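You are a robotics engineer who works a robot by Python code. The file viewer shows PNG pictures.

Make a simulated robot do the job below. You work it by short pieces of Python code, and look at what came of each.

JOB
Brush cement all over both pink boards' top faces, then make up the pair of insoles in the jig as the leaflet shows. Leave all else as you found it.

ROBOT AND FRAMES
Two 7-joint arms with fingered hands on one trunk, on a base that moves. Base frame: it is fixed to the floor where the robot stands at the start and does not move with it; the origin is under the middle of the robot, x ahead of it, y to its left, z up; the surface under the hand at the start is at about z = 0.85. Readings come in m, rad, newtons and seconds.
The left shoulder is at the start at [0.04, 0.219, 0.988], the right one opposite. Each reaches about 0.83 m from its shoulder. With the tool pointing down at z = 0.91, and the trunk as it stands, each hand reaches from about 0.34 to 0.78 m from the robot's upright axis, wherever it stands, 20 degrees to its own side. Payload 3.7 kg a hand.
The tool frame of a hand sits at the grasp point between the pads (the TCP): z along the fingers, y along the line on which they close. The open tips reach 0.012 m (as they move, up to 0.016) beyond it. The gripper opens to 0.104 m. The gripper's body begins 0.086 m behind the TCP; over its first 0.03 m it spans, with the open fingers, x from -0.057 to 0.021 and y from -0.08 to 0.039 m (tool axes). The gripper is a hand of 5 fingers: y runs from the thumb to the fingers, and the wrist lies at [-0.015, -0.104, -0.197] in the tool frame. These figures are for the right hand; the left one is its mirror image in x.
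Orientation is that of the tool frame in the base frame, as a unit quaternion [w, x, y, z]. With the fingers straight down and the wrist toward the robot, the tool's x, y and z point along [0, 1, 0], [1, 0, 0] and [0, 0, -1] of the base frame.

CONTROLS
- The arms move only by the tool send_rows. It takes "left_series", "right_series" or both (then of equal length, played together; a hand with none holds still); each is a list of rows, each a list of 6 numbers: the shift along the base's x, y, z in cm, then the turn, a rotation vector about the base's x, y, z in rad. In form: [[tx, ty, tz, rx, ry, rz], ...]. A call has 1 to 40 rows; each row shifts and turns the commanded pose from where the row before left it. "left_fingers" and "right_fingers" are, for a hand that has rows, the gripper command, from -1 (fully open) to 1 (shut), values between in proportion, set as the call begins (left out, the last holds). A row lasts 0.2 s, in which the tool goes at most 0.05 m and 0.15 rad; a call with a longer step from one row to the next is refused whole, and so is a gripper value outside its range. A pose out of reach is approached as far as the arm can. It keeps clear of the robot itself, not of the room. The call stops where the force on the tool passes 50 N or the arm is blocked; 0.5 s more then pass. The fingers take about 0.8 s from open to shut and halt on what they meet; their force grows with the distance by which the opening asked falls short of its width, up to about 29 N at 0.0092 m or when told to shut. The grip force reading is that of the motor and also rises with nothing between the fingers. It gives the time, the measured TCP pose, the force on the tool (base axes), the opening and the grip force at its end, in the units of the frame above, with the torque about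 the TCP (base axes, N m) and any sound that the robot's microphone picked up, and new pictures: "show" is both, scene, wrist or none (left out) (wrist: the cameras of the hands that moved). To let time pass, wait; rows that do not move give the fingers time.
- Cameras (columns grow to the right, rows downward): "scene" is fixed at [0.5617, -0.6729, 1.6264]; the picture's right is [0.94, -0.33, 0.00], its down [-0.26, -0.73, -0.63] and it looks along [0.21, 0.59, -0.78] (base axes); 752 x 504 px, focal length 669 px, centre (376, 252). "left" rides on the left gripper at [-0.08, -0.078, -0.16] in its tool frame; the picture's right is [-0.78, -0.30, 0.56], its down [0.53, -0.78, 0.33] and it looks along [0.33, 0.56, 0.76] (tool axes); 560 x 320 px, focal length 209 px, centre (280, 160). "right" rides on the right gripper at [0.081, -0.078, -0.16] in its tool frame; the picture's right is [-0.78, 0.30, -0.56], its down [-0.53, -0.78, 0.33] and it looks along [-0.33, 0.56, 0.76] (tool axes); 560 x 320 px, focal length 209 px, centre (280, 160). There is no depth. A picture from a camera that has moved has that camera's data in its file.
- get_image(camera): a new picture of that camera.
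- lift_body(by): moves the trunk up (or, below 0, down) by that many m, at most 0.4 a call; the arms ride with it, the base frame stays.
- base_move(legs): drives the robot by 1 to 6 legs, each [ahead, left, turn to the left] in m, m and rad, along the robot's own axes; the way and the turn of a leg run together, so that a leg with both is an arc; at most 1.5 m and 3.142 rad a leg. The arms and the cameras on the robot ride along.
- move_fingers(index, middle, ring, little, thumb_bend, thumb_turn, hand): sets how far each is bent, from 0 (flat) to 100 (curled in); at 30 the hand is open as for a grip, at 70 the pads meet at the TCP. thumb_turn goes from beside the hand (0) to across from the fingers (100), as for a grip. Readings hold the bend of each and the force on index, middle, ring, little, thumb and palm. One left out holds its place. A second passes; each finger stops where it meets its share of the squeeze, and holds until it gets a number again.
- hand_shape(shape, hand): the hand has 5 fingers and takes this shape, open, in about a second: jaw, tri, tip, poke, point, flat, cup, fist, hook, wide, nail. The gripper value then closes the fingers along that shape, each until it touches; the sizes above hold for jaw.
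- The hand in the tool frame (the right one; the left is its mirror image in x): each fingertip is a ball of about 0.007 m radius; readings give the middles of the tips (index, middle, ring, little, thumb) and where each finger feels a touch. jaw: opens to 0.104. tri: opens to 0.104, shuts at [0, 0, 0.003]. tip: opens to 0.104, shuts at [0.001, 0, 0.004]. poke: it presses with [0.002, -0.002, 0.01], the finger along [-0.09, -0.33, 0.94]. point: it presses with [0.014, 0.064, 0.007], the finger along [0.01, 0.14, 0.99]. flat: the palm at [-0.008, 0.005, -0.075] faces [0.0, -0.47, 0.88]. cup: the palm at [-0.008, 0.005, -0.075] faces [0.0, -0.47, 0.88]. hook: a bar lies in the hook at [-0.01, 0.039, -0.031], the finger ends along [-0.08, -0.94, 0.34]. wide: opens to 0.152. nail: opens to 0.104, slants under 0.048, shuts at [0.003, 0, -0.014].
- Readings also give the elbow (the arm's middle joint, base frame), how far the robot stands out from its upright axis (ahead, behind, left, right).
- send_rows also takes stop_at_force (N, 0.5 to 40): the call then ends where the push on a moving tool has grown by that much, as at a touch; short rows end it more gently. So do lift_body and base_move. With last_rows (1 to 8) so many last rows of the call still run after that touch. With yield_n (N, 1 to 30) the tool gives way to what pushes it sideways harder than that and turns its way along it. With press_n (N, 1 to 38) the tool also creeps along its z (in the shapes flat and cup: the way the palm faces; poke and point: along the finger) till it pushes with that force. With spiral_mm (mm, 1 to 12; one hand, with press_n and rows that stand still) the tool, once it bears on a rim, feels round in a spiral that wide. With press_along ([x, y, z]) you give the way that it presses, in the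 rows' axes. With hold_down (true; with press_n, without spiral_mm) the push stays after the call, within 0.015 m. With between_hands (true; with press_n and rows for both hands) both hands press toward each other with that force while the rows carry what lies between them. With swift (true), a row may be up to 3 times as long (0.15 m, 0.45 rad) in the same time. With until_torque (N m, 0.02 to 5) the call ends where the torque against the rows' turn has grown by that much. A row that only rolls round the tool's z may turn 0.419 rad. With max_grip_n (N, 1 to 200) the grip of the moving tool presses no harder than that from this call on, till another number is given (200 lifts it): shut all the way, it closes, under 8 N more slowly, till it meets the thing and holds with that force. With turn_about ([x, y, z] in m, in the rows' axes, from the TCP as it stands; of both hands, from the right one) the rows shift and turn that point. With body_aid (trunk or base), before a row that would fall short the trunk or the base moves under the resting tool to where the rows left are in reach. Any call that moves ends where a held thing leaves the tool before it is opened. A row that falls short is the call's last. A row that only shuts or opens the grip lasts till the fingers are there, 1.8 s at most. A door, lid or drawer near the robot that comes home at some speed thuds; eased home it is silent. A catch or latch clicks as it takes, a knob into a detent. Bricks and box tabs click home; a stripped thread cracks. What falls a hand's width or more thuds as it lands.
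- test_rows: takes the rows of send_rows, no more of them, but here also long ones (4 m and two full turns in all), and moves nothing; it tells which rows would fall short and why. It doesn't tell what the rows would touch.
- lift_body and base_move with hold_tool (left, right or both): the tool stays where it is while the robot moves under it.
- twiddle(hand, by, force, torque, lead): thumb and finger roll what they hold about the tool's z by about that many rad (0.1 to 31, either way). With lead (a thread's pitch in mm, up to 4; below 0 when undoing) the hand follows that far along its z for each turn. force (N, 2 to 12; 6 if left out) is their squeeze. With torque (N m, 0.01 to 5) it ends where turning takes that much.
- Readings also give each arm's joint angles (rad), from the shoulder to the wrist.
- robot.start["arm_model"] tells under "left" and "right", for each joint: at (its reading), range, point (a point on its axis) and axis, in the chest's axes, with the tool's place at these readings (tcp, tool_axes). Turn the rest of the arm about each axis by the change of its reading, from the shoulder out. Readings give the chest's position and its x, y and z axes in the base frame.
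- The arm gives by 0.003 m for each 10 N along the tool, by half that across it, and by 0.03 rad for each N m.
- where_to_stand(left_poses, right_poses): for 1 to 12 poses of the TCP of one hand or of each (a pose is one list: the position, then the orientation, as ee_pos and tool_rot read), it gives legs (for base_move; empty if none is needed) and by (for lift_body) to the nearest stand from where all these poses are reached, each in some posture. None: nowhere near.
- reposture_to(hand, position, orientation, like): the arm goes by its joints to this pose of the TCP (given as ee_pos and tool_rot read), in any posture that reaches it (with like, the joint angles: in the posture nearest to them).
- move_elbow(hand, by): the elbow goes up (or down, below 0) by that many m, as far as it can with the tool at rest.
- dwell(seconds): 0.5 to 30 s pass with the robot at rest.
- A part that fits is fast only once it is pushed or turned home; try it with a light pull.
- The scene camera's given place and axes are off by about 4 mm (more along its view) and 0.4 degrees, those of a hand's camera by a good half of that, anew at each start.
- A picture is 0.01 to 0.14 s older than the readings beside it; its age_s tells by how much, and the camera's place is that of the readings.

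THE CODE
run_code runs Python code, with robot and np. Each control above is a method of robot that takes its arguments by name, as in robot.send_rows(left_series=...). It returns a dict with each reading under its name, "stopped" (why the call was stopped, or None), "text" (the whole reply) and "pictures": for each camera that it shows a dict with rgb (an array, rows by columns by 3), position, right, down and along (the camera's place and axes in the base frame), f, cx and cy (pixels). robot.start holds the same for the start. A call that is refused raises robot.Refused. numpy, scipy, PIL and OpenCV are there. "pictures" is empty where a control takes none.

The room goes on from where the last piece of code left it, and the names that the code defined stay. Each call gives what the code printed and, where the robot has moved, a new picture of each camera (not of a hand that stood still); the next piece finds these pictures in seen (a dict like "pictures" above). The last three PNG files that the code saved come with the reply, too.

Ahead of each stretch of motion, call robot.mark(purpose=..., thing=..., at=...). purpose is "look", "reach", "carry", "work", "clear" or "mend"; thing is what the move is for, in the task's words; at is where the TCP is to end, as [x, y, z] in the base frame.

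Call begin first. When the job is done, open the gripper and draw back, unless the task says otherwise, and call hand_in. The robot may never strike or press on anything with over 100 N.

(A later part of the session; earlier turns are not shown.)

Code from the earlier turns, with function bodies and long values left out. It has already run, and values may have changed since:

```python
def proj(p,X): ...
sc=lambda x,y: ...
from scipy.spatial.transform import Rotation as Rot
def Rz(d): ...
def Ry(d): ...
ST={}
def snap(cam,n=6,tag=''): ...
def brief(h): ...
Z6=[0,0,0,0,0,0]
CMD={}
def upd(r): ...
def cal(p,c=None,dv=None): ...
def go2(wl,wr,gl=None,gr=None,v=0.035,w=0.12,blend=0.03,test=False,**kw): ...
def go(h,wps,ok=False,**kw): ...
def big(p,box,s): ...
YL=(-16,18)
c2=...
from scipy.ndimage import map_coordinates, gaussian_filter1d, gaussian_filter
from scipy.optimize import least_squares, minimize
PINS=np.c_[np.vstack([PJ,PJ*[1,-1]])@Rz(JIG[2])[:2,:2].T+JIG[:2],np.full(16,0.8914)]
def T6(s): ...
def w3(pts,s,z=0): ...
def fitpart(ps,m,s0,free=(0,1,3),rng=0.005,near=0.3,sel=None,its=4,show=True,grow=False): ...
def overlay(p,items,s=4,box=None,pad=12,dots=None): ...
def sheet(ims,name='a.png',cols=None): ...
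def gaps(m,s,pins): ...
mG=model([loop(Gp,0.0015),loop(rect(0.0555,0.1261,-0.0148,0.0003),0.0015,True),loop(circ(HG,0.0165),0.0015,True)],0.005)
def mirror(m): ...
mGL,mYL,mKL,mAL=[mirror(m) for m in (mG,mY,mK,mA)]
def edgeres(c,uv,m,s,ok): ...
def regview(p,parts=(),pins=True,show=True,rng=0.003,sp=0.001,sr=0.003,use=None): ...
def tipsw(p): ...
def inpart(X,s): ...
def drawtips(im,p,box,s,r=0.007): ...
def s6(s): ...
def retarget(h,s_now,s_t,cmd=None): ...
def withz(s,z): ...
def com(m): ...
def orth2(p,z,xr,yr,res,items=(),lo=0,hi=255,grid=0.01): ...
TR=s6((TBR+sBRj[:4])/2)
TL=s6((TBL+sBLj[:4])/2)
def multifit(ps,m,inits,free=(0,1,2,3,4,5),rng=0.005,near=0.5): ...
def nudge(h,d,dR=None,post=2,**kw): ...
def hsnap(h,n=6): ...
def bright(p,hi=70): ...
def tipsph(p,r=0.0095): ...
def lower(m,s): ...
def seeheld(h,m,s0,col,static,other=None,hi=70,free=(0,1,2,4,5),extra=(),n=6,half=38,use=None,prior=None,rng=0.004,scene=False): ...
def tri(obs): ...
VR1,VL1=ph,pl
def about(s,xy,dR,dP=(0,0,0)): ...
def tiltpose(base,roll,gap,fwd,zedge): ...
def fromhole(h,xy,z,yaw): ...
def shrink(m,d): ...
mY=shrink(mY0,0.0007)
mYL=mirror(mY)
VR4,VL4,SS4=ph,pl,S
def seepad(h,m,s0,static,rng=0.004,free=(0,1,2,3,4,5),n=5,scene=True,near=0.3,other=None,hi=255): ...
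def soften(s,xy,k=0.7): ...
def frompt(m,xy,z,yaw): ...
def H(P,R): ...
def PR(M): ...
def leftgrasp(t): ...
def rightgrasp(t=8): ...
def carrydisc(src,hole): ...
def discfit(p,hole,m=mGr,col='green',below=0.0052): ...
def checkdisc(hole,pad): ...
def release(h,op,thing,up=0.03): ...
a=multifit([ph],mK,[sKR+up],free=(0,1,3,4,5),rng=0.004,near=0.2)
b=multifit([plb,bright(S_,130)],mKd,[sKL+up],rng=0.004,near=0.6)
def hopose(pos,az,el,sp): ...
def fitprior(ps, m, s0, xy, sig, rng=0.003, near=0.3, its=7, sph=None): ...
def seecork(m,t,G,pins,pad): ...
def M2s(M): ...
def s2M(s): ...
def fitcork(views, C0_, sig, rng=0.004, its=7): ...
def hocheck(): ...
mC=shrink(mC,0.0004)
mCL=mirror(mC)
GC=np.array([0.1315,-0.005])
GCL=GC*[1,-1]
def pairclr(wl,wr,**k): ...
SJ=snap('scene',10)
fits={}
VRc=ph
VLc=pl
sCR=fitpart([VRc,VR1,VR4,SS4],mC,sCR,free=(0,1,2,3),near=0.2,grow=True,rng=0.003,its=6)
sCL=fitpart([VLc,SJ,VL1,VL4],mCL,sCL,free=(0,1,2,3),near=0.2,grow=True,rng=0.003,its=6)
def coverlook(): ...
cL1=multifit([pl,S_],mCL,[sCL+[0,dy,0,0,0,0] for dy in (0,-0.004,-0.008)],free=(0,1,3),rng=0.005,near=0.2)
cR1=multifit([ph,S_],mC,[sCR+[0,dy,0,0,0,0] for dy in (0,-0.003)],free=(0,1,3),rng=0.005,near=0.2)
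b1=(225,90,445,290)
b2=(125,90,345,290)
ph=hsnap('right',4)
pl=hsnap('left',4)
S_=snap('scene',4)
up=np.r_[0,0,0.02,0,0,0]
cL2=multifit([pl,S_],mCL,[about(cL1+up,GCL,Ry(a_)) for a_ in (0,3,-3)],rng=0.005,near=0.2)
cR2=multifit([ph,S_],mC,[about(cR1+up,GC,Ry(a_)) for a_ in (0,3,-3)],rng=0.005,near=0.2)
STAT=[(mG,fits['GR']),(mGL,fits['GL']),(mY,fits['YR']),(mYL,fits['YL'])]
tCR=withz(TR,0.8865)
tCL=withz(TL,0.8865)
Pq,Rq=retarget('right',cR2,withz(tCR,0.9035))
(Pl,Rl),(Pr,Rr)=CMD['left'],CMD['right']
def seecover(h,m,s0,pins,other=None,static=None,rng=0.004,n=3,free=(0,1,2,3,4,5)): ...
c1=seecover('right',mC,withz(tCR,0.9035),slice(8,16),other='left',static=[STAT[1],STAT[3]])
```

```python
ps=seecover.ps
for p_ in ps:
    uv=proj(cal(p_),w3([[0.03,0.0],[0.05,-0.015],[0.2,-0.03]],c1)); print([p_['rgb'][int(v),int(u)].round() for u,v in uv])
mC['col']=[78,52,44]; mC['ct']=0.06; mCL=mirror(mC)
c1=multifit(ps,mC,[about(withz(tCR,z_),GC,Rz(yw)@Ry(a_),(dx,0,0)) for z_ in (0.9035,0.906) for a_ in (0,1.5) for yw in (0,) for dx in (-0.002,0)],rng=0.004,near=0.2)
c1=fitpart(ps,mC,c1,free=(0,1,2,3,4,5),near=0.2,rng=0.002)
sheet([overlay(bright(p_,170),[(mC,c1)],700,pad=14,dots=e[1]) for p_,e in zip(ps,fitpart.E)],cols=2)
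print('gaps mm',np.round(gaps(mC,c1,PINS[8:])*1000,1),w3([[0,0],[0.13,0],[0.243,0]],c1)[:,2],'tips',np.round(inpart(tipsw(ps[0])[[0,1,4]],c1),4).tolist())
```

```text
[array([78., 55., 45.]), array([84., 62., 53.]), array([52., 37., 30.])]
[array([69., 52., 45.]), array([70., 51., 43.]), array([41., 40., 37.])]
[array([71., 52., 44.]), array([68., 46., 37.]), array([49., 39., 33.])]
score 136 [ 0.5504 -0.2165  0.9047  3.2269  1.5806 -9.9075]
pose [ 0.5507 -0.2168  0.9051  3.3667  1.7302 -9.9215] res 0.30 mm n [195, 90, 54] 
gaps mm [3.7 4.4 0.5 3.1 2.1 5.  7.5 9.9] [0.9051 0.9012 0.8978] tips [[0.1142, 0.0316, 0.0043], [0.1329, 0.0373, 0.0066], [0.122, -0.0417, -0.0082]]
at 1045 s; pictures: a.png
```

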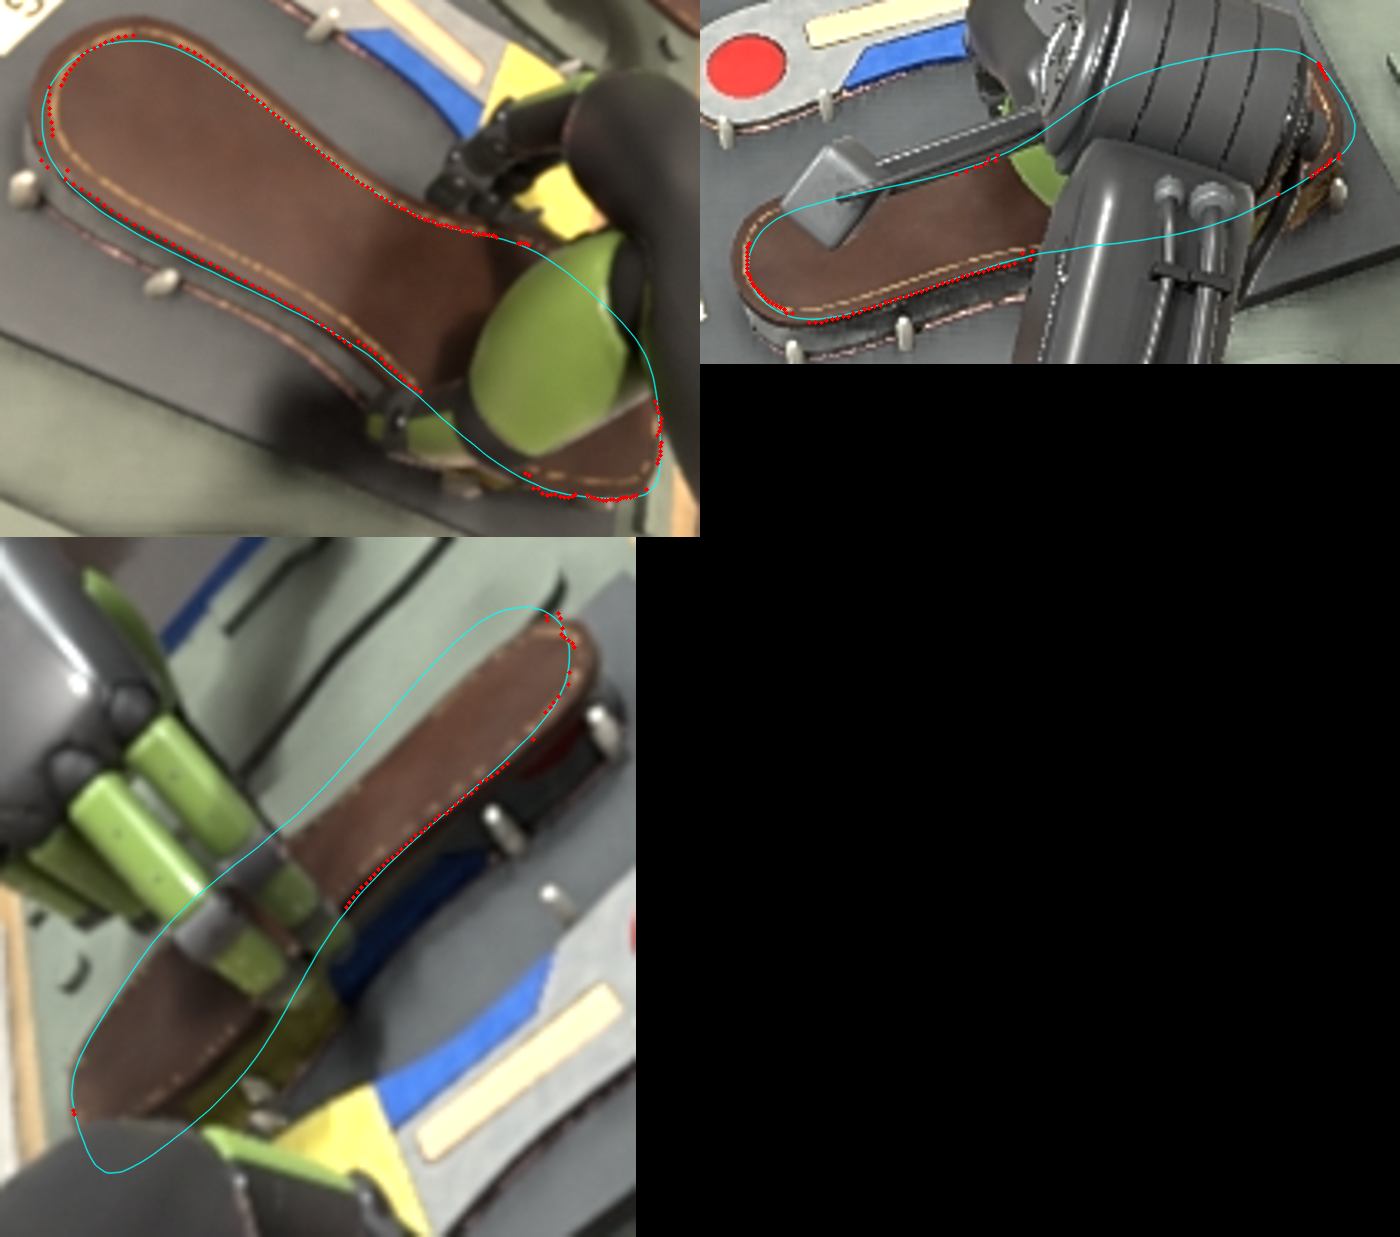

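```python
def ridge(c,m,s,rng):
    P_,R_=T6(s); X=w3(m['p'],s); N=np.c_[m['n'],np.zeros(len(X))]@R_.T
    ts=np.arange(-rng-0.002,rng+0.002,0.0002); uv=proj(c,X[:,None]+N[:,None]*ts[None,:,None]); im=c['rgb'].astype(float)
    D=np.log(im[...,0]+6)*0.6+np.log(im[...,1]+6)*0.7-np.log(im[...,2]+6)*0.6
    g=lambda A: map_coordinates(A,[uv[...,1]-0.5,uv[...,0]-0.5],order=3,cval=np.nan,prefilter=True)
    f=g(D); good=np.isfinite(f).all(1); f=np.nan_to_num(f); RB=np.nan_to_num(g((im[...,0]+6)/(im[...,1]+6)))
    w_=9; k_=np.arange(w_,len(ts)-w_); sc=np.minimum(f[:,k_]-f[:,k_-w_],f[:,k_]-f[:,k_+w_]); sc2=2*f[:,k_]-f[:,k_-w_]-f[:,k_+w_]
    k=(sc+0.3*sc2).argmax(1); i=np.arange(len(k)); kk=k+w_
    # centre of the peak
    W=np.stack([np.maximum(f[i,np.clip(kk+j,0,len(ts)-1)]-np.maximum(f[i,kk-w_],f[i,kk+w_]),0) for j in range(-6,7)],1); off=(W*np.arange(-6,7)).sum(1)/(W.sum(1)+1e-9)
    ok=good&(sc[i,k]>0.04)&(k>0)&(k<len(k_)-1)&(RB[i,kk-w_]>1.15)&(RB[i,kk]>1.1)&(RB[i,kk]<1.7)
    d=ts[kk]+off*0.0002
    return X+N*d[:,None],ok,d
def stitchfit(ps,m,s0,free=(0,1,2,3,4,5),rng=0.004,its=7,grow=False,show=True):
    s=s6(s0).astype(float).copy(); free=list(free); sc=np.array([1,1,1,1000,1000,1000.])[free]; cs=[cal(p) for p in ps]; gr=0
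    for it in range(its):
        E=[]
        for c in cs:
            X,ok,d=ridge(c,m,s,rng if it<its-3 else min(rng,0.002)); E.append((c,proj(c,X[ok]),ok))
        def f(x):
            s_=s.copy(); s_[free]=x[:len(free)]*sc
            return np.concatenate([edgeres(c,uv,m,s_,ok)-(x[-1] if grow else 0) for c,uv,ok in E])
        o=least_squares(f,np.r_[s[free]/sc,[gr] if grow else []],loss='cauchy',f_scale=0.0004 if it else 0.001,x_scale=0.001); s[free]=o.x[:len(free)]*sc
        if grow: gr=o.x[-1]
    if show: print('stitch',np.round(s,4),'res %.2f'%(np.median(np.abs(o.fun))*1000),[int(e[2].sum()) for e in E],'grow %.2f'%(gr*1000) if grow else '')
    stitchfit.E=E; return s
mSt=shrink(mC,0.004); mStL=mirror(mSt)
xL=stitchfit([VLc,SJ,VL1,VL4],mStL,sCL,free=(0,1,2,3),grow=True,rng=0.002); print(sCL)
xR=stitchfit([VRc,VR1,VR4,SS4],mSt,sCR,free=(0,1,2,3),grow=True,rng=0.002); print(sCR)
```

```text
stitch [ 0.4981  0.1379  0.8736 -0.1439  0.      0.    ] res 0.27 [94, 235, 87, 90] grow -0.91
[ 0.4983  0.1377  0.8735 -0.1372  0.      0.    ]
stitch [ 0.5253 -0.4453  0.8746  2.0092  0.      0.    ] res 0.25 [146, 149, 104, 43] grow -1.10
[ 0.5254 -0.445   0.8745  1.9221  0.      0.    ]
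at 1045 s; pictures: none, as the robot has not moved
```

```python
mSt=shrink(mC,0.005); mStL=mirror(mSt)
def bestst(ps,m,inits,free=(0,1,2,3,4,5),rng=0.004):
    best=None
    for s0 in inits:
        s=stitchfit(ps,m,s0,free=free,rng=rng,show=False); sc=0
        for p_ in ps:
            X,ok,d=ridge(cal(p_),m,s,0.002); sc+=(ok&(np.abs(d)<0.0006)).sum()
        if best is None or sc>best[0]: best=(sc,s)
    return stitchfit(ps,m,best[1],free=free,rng=0.002,its=3)
def report(ps,left,s):
    m,ms,pins=(mCL,mStL,slice(0,8)) if left else (mC,mSt,slice(8,16))
    sheet([overlay(bright(p_,170),[(m,s),(ms,s)],700,pad=14,dots=e[1]) for p_,e in zip(ps,stitchfit.E)],cols=2)
    print('gaps mm',np.round(gaps(m,s,PINS[pins])*1000,1),'z',w3([[0,0],[0.13,0],[0.243,0]],s)[:,2],'tips',np.round(inpart(tipsw(ps[0])[[0,1,4]],s),4).tolist())
c1=bestst(ps,mSt,[about(withz(tCR,z_),GC,Ry(a_),(dx,0,0)) for z_ in (0.903,0.906) for a_ in (-1.5,0,1.5) for dx in (-0.002,0)])
report(ps,False,c1)
```

```text
stitch [ 0.5448 -0.2101  0.9003  1.0232 -1.2676  0.7498] res 0.16 [208, 101, 40] 
gaps mm [4.  3.6 5.  4.3 5.5 4.1 3.  1.8] z [0.9003 0.9032 0.9057] tips [[0.1185, 0.0296, -0.0029], [0.1369, 0.0364, -0.0027], [0.1292, -0.0443, -0.0021]]
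at 1045 s; pictures: a.png
```

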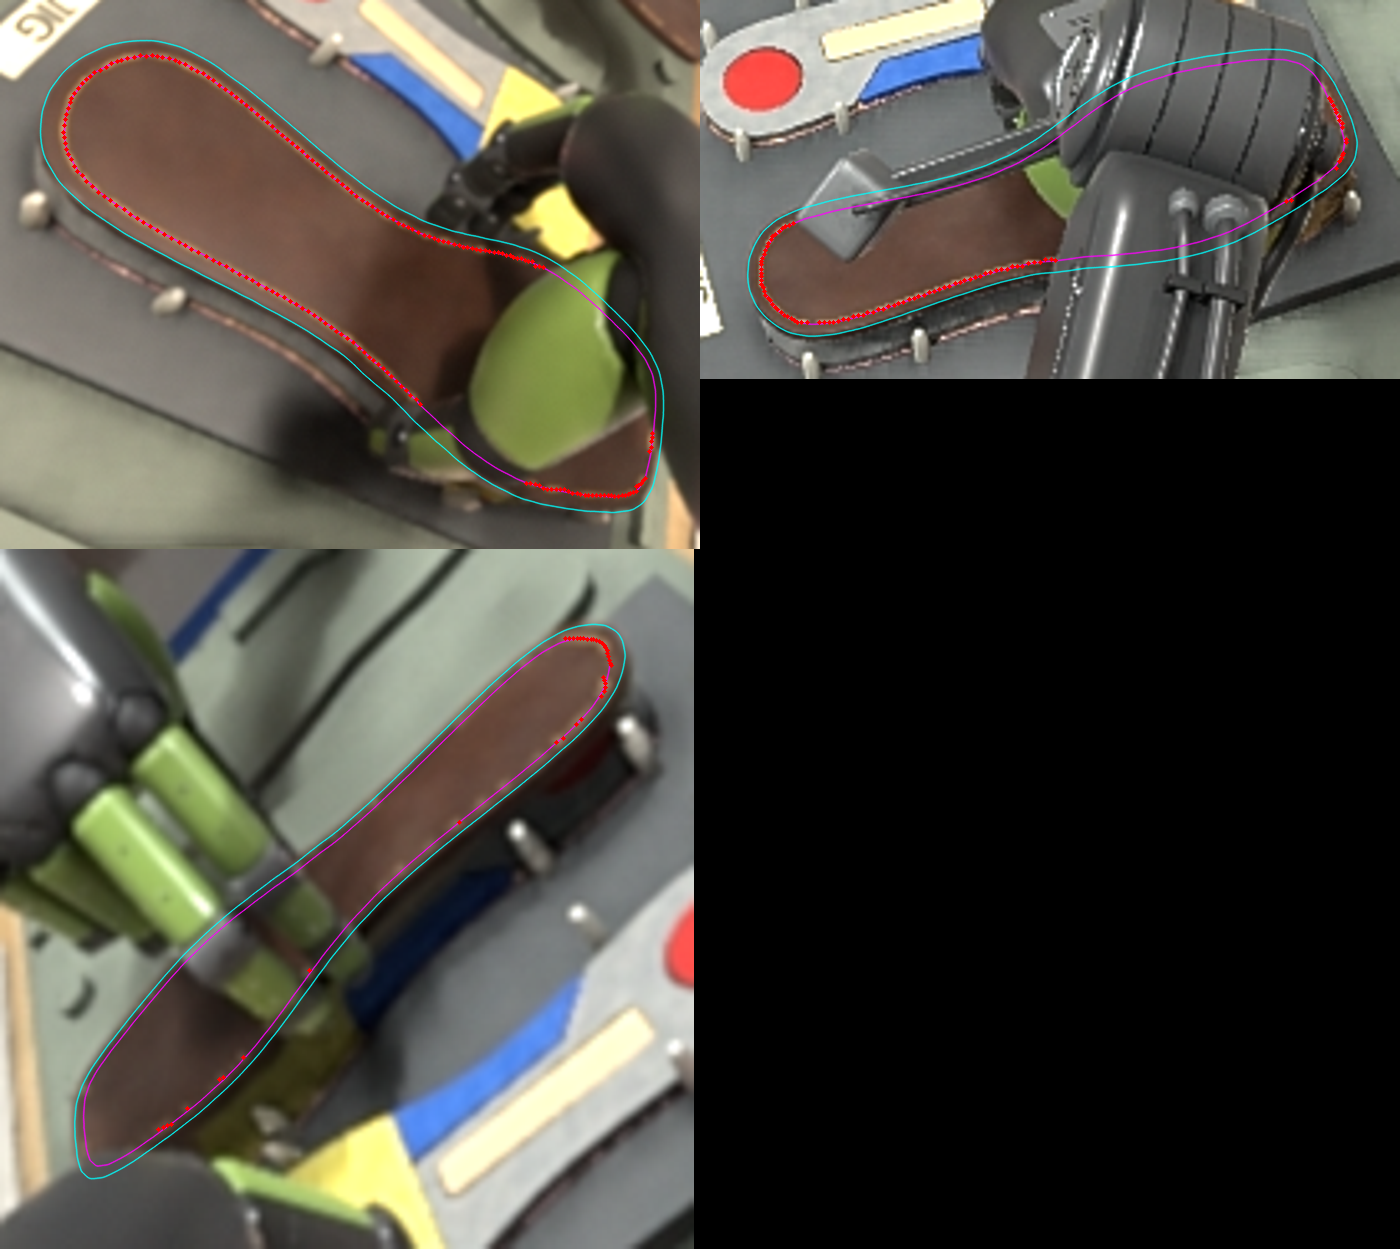

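```python
import inspect
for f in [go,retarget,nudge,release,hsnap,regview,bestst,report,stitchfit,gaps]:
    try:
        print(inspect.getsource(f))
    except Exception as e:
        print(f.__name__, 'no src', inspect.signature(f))
print(CMD); print(c1,tCR,tCL)
```

```text
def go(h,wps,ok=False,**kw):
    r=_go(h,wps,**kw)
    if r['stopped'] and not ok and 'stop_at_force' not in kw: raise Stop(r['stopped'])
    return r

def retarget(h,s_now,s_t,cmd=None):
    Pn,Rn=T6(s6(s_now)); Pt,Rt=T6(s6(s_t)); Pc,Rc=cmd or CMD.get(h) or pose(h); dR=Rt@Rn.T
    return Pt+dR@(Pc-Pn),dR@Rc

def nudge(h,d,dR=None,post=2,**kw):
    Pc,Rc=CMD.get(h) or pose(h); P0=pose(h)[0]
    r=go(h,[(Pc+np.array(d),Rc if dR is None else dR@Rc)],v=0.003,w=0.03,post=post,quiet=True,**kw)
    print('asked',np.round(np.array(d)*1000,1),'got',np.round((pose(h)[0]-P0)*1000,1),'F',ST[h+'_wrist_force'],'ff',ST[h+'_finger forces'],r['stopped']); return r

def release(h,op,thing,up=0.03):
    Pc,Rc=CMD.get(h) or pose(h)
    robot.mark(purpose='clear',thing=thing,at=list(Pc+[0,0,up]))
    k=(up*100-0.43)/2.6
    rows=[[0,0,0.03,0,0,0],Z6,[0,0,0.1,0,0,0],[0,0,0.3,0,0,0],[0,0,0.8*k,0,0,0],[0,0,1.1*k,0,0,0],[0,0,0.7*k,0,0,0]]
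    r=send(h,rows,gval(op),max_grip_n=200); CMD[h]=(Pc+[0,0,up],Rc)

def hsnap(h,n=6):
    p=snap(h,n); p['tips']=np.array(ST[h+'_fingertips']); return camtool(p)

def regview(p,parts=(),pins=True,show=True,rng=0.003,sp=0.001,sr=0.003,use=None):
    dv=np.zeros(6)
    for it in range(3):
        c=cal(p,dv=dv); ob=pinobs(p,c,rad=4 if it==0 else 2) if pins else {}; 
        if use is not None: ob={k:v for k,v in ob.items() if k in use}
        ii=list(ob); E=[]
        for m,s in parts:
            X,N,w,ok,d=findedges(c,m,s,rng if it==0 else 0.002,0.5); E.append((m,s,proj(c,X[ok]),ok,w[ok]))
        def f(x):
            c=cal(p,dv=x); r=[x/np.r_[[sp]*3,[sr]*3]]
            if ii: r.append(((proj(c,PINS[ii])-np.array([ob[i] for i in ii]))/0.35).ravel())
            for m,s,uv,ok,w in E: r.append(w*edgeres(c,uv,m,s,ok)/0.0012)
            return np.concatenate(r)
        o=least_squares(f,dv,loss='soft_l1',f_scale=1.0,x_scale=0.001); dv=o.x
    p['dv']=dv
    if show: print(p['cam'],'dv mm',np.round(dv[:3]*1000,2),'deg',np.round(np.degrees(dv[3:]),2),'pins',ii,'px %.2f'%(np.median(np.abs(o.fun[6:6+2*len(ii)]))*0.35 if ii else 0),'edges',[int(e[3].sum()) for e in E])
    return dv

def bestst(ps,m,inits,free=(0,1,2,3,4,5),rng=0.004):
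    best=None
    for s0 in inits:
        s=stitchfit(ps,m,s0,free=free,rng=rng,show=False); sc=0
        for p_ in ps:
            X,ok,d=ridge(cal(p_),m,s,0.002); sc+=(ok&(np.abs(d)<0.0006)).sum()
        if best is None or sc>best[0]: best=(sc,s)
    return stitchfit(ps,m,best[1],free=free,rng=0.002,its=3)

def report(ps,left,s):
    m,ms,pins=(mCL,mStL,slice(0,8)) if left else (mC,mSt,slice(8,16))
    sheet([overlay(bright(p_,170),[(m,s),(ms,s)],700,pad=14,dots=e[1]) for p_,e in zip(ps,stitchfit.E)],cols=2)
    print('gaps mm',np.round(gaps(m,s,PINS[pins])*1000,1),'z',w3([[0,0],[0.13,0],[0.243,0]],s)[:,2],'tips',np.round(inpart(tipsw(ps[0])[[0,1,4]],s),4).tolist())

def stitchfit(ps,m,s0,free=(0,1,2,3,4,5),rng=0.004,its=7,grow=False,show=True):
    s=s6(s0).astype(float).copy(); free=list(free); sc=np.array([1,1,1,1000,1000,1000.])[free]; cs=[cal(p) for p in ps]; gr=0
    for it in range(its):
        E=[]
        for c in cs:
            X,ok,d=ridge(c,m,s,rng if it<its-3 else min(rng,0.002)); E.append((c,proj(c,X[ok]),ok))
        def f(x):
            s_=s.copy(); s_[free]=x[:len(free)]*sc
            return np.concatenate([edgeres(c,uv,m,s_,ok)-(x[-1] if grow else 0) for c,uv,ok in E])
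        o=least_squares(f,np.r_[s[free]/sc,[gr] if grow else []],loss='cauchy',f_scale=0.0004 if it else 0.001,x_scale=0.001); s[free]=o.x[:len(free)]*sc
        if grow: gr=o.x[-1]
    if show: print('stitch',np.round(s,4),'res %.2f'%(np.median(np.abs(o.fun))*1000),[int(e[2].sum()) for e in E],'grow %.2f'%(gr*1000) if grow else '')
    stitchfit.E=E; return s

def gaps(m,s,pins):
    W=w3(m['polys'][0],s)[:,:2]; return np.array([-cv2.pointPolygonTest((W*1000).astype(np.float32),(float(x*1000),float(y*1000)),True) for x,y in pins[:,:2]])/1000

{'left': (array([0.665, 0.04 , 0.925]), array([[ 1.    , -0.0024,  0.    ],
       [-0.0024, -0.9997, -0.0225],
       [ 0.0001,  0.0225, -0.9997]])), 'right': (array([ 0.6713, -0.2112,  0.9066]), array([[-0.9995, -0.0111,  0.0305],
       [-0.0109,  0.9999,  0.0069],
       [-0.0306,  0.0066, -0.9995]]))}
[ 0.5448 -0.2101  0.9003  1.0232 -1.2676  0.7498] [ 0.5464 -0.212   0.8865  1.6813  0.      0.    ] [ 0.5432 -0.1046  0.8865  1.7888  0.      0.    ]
at 1045 s; pictures: none, as the robot has not moved
```

```python
Pq,Rq=retarget('right',c1,withz(tCR,0.8925))
Pc,Rc=CMD['right']
print(Pq,Pc,Pq-Pc)
robot.mark(purpose='carry',thing='right cover',at=list(Pq))
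mid=np.array([Pq[0],Pq[1],Pq[2]+0.006])
r=go('right',[(mid,Rq),(Pq,Rq)],v=0.004,w=0.03,post=2,stop_at_force=2)
print(r['stopped'])
a=hsnap('right',3); regview(a,[(mGL,GL),(mYL,YL)]); 
sc=snap('scene',3); b=hsnap('left',3); regview(b,[])
ps=[a,sc]
c2=bestst(ps,mSt,[withz(tCR,0.8925),withz(tCR,0.894),withz(c1,0.893)]); report(ps,False,c2)
```

```text
[ 0.673  -0.2116  0.896 ] [ 0.6713 -0.2112  0.9066] [ 0.0017 -0.0004 -0.0106]
t1046.1 stop: None right P[ 0.6743 -0.211   0.8964] F[0.  0.5 0.8] open 0.0626 grip 7.5 ff[3.3, 3.4, 0.0, 0.0, 6.7, 0.0] q[ 1.48  0.71 -1.39  1.73  1.88 -1.15 -0.64]
None
Traceback (most recent call last):
  File "code449", line 8, in <module>
    a=hsnap('right',3); regview(a,[(mGL,GL),(mYL,YL)]);
                                        ^^
NameError: name 'GL' is not defined
at 1046 s; pictures: scene, right
```

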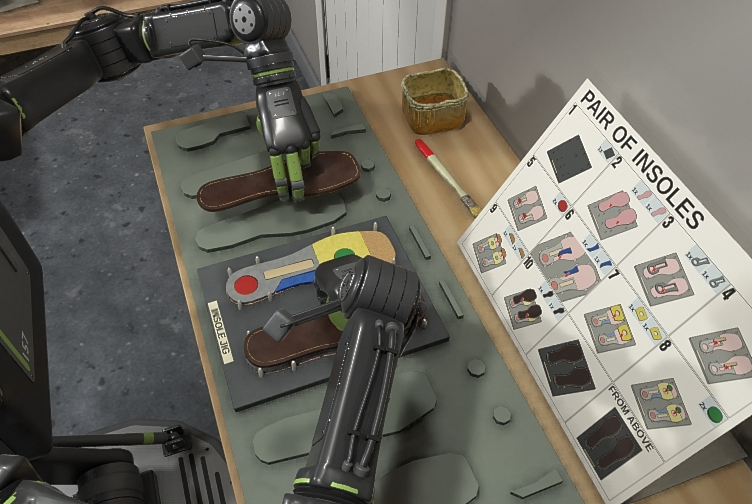

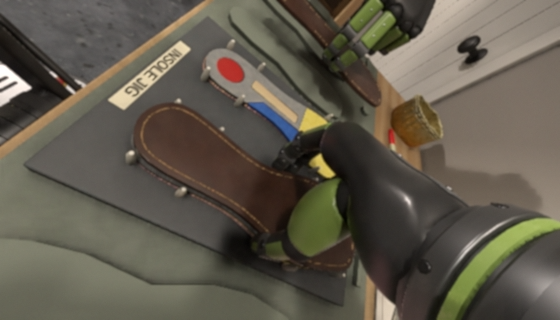

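```python
print([ (m is mG, m is mGL, m is mY, m is mYL, np.round(s,4)) for m,s in STAT])
SL=[STAT[1],STAT[3]]
a=hsnap('right',3); regview(a,SL[:1]); 
sc=snap('scene',3); b=hsnap('left',3); regview(b,[])
ps=[a,sc]
c2=bestst(ps,mSt,[withz(tCR,0.8925),withz(tCR,0.894),withz(c1,0.893)]); report(ps,False,c2)
```

```text
[(True, False, False, False, array([ 0.5457, -0.2127,  0.8808,  2.5371,  0.    ,  0.    ])), (False, True, False, False, array([ 0.5437, -0.1024,  0.8808,  1.1058,  0.    ,  0.    ])), (False, False, True, False, array([ 0.5453, -0.2131,  0.8808,  2.0318,  0.    ,  0.    ])), (False, False, False, True, array([ 0.5429, -0.1016,  0.8808,  0.6538,  0.    ,  0.    ]))]
right dv mm [ 0.03  0.34 -0.85] deg [0.16 0.04 0.02] pins [1, 2, 3, 6, 7, 8, 10, 11, 13, 14, 15] px 0.16 edges [381]
left dv mm [ 1.61  0.17 -1.12] deg [ 0.12 -0.08 -0.06] pins [2, 3, 5, 6, 7, 10, 11, 13, 14, 15] px 0.07 edges []
stitch [ 0.5464 -0.2119  0.894   1.7912  0.2578 -0.1821] res 0.15 [204, 87] 
gaps mm [4.1 4.  3.8 3.8 3.9 3.7 3.9 3.9] z [0.894  0.8934 0.8929] tips [[0.1185, 0.0298, -0.003], [0.1369, 0.0365, -0.0026], [0.1289, -0.0442, -0.0027]]
at 1046 s; pictures: a.png
```

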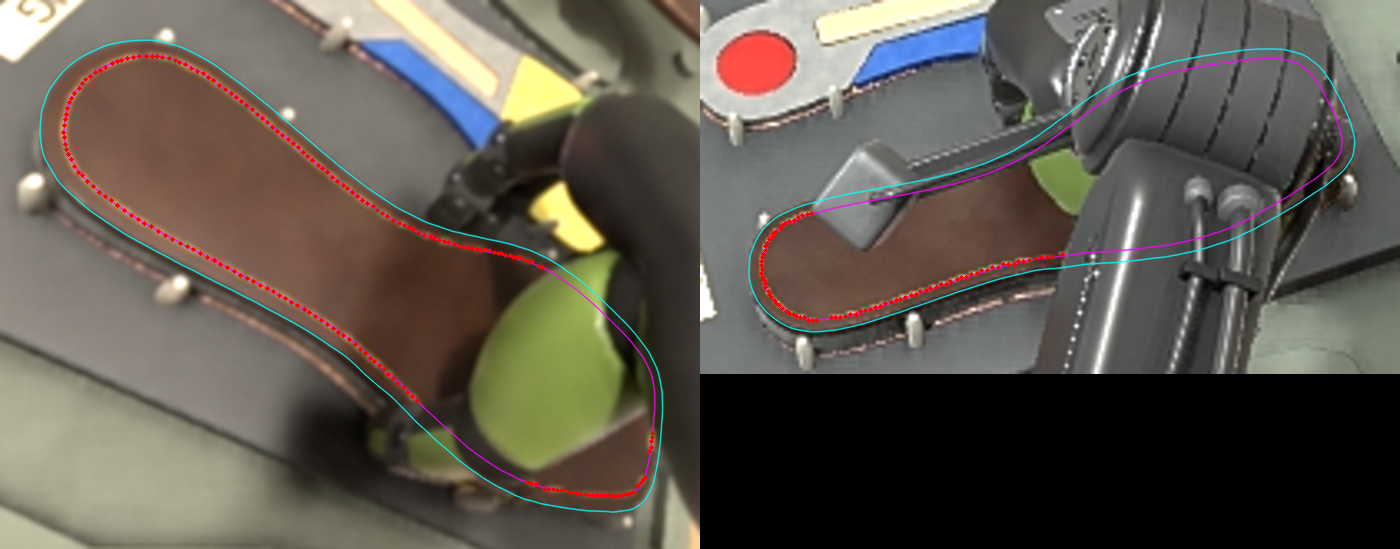

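```python
Pq,Rq=retarget('right',c2,withz(tCR,0.8868))
print(Pq-CMD['right'][0])
robot.mark(purpose='carry',thing='right cover',at=list(Pq))
r=go('right',[(Pq,Rq)],v=0.002,w=0.03,post=2,stop_at_force=2.5)
print(r['stopped'])
a=hsnap('right',3); regview(a,SL[:1]); 
sc=snap('scene',3)
ps=[a,sc]
c3=bestst(ps,mSt,[withz(tCR,0.8868),withz(tCR,0.889)]); report(ps,False,c3)
```

```text
[-0.0001 -0.0003 -0.0066]
t1048.1 stop: stopped in row 7 (right hand): the force on the tool changed by as much as was asked; the commanded pose now lies on the row's line, as far along as the tool got right P[ 0.6726 -0.2117  0.8913] F[-2.3  0.4  2.1] open 0.0516 grip 6.9 ff[2.2, 4.7, 0.0, 0.0, 5.0, 0.0] q[ 1.47  0.71 -1.39  1.74  1.88 -1.14 -0.64]
stopped in row 7 (right hand): the force on the tool changed by as much as was asked; the commanded pose now lies on the row's line, as far along as the tool got
right dv mm [0.27 0.46 0.49] deg [ 0.06 -0.05  0.06] pins [1, 2, 3, 6, 7, 8, 10, 11, 13, 14, 15] px 0.12 edges [382]
stitch [ 0.549  -0.212   0.8881  1.7997  0.5227 -0.0829] res 0.13 [202, 113] 
gaps mm [3.  3.9 3.6 5.1 2.9 4.  3.6 5.3] z [0.8881 0.8869 0.8859] tips [[0.114, 0.0253, 0.0047], [0.1314, 0.0323, 0.0038], [0.1207, -0.0377, 0.0023]]
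at 1048 s; pictures: scene, right, a.png
```

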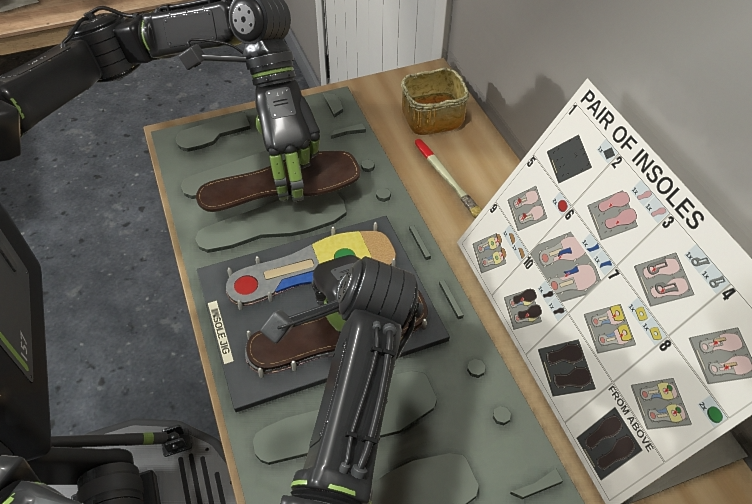

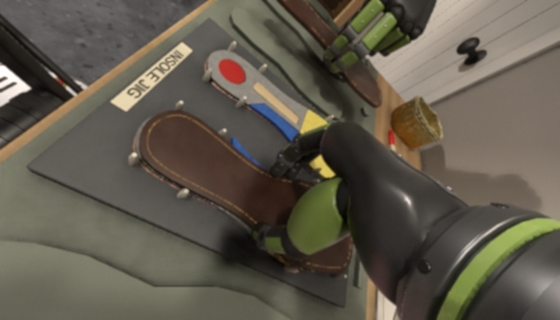

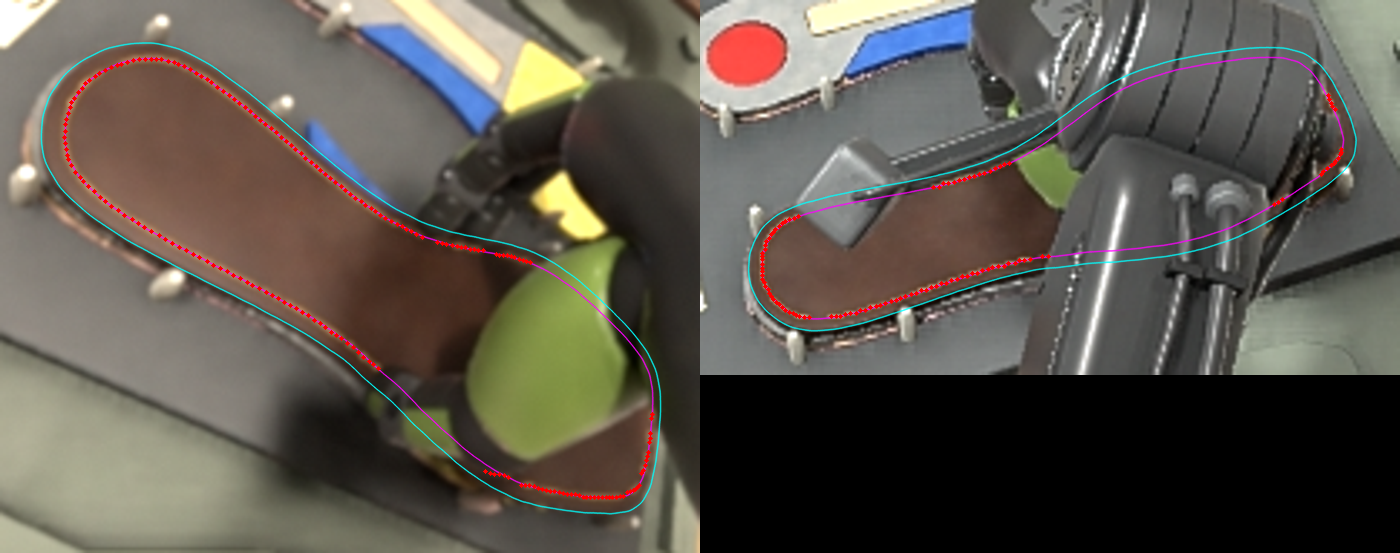

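```python
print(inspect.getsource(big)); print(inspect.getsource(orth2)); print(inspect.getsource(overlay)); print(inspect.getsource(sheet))
b=hsnap('left',6); regview(b,[])
a=hsnap('right',8); regview(a,SL[:1]); 
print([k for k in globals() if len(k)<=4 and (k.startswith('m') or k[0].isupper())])
from PIL import Image
def crop(p,x0,y0,x1,y1,k,name,br=170):
    im=bright(p,br)['rgb'] if br else p['rgb']
    Image.fromarray(np.clip(im,0,255).astype(np.uint8)[y0:y1,x0:x1]).resize(((x1-x0)*k,(y1-y0)*k),Image.BICUBIC).save(name)
crop(a,190,100,370,290,6,'a.png')
Image.fromarray(np.clip(b['rgb'],0,255).astype(np.uint8)).resize((1680,960),Image.BICUBIC).save('b.png')
print(ST['right_fingertips'],ST.get('right_finger touches'),[k for k in ST if 'right' in k])
```

```text
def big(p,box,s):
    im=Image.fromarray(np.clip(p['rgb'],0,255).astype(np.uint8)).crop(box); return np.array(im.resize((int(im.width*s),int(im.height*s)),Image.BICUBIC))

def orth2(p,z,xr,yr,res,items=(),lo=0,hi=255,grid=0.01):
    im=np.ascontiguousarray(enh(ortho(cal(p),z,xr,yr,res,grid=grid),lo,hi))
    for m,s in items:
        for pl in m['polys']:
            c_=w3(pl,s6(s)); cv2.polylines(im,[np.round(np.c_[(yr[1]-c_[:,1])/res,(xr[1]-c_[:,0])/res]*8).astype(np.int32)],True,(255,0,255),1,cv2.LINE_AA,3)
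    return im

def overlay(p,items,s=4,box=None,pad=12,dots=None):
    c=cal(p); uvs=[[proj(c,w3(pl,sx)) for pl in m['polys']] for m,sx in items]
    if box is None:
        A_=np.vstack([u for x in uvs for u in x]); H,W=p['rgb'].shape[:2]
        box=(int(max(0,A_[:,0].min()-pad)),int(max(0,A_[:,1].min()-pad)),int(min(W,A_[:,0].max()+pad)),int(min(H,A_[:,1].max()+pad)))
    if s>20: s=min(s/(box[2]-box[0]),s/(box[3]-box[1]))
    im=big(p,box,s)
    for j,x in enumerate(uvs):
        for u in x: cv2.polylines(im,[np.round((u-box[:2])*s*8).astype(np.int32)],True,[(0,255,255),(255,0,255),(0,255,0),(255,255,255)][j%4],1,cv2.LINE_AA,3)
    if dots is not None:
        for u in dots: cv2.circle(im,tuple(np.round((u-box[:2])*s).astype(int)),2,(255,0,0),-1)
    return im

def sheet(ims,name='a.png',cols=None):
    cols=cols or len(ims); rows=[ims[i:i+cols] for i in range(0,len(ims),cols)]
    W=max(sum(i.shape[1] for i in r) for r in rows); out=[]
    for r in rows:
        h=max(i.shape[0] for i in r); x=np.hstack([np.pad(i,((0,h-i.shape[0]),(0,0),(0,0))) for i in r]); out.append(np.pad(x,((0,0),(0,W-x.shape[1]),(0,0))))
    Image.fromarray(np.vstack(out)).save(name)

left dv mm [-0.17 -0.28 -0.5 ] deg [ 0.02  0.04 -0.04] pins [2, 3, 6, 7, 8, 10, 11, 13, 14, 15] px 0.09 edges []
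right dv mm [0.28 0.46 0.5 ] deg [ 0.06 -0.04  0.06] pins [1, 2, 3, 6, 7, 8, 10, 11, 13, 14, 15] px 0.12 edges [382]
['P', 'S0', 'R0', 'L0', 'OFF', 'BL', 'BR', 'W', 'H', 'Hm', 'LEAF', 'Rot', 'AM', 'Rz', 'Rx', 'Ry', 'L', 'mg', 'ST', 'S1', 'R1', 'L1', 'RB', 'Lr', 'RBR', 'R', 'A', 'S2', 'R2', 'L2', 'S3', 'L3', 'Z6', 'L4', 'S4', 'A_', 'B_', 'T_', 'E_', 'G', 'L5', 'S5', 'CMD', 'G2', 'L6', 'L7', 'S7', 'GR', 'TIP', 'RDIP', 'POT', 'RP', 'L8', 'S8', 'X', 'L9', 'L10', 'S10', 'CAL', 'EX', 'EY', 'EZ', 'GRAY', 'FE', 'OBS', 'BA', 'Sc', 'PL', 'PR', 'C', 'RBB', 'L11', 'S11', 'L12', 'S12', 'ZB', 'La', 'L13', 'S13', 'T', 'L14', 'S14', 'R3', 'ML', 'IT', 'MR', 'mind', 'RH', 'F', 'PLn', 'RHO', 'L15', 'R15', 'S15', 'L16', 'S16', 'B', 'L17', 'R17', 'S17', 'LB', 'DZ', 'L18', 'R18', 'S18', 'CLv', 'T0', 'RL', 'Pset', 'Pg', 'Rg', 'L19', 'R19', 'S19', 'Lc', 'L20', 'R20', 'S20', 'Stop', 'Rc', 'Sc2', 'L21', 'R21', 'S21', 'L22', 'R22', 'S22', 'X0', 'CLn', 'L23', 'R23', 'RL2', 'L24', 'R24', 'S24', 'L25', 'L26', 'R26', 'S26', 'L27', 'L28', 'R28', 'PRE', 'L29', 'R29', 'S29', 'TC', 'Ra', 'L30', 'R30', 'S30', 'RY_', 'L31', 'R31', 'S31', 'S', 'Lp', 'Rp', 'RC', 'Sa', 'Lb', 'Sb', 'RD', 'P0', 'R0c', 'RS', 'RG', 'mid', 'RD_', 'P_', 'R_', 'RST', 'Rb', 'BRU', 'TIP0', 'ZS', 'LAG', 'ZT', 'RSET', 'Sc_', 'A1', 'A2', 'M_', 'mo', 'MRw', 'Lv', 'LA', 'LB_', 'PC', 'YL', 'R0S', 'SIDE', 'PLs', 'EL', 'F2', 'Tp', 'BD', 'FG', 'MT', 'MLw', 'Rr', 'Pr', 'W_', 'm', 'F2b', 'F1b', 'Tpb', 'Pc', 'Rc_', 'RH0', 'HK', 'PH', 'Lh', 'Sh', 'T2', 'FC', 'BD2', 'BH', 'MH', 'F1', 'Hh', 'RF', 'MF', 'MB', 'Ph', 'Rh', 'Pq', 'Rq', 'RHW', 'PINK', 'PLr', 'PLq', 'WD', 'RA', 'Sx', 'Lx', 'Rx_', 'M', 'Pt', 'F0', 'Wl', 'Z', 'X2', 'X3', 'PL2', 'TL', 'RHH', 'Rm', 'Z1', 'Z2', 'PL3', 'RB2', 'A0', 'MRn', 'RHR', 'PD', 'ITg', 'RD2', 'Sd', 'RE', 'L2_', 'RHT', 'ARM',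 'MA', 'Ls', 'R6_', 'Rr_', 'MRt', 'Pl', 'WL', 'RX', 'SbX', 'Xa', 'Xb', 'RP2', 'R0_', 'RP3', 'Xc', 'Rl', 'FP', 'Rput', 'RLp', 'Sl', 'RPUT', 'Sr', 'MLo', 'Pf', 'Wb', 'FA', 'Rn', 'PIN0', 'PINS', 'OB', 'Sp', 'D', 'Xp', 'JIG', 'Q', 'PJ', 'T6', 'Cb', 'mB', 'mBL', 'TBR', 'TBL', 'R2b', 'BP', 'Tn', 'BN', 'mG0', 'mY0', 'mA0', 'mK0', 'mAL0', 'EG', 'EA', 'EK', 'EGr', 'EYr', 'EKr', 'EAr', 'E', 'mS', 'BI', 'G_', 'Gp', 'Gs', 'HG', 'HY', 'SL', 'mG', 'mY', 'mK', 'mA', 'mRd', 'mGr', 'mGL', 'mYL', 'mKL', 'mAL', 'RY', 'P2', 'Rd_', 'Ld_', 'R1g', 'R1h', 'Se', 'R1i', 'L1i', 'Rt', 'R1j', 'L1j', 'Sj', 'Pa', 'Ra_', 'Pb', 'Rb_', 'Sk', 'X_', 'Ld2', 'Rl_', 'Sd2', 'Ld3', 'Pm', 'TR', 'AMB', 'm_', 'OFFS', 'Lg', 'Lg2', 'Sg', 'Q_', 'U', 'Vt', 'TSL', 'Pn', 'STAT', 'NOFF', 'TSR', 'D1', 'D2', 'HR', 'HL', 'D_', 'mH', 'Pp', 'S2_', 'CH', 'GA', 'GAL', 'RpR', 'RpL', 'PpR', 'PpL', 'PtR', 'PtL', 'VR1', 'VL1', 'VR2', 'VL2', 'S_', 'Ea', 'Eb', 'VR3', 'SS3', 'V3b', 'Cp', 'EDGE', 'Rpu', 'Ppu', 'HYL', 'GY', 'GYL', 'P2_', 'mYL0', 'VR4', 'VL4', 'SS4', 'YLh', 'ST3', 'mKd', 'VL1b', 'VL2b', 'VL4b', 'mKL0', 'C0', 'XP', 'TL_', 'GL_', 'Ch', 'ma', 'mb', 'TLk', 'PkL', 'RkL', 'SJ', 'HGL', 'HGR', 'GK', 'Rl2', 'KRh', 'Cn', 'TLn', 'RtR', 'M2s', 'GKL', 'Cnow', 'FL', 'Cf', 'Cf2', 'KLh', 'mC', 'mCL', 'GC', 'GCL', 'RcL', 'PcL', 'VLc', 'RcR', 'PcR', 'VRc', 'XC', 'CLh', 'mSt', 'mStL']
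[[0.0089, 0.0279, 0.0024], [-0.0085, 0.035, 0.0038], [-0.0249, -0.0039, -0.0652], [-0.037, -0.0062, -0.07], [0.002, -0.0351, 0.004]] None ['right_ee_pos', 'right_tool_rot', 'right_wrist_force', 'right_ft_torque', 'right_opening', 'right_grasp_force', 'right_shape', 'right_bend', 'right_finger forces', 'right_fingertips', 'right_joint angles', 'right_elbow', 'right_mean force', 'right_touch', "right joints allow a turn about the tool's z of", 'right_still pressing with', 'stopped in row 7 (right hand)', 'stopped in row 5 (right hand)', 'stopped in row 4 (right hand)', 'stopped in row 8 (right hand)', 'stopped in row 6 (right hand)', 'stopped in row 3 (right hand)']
at 1048 s; pictures: a.png, b.png
```

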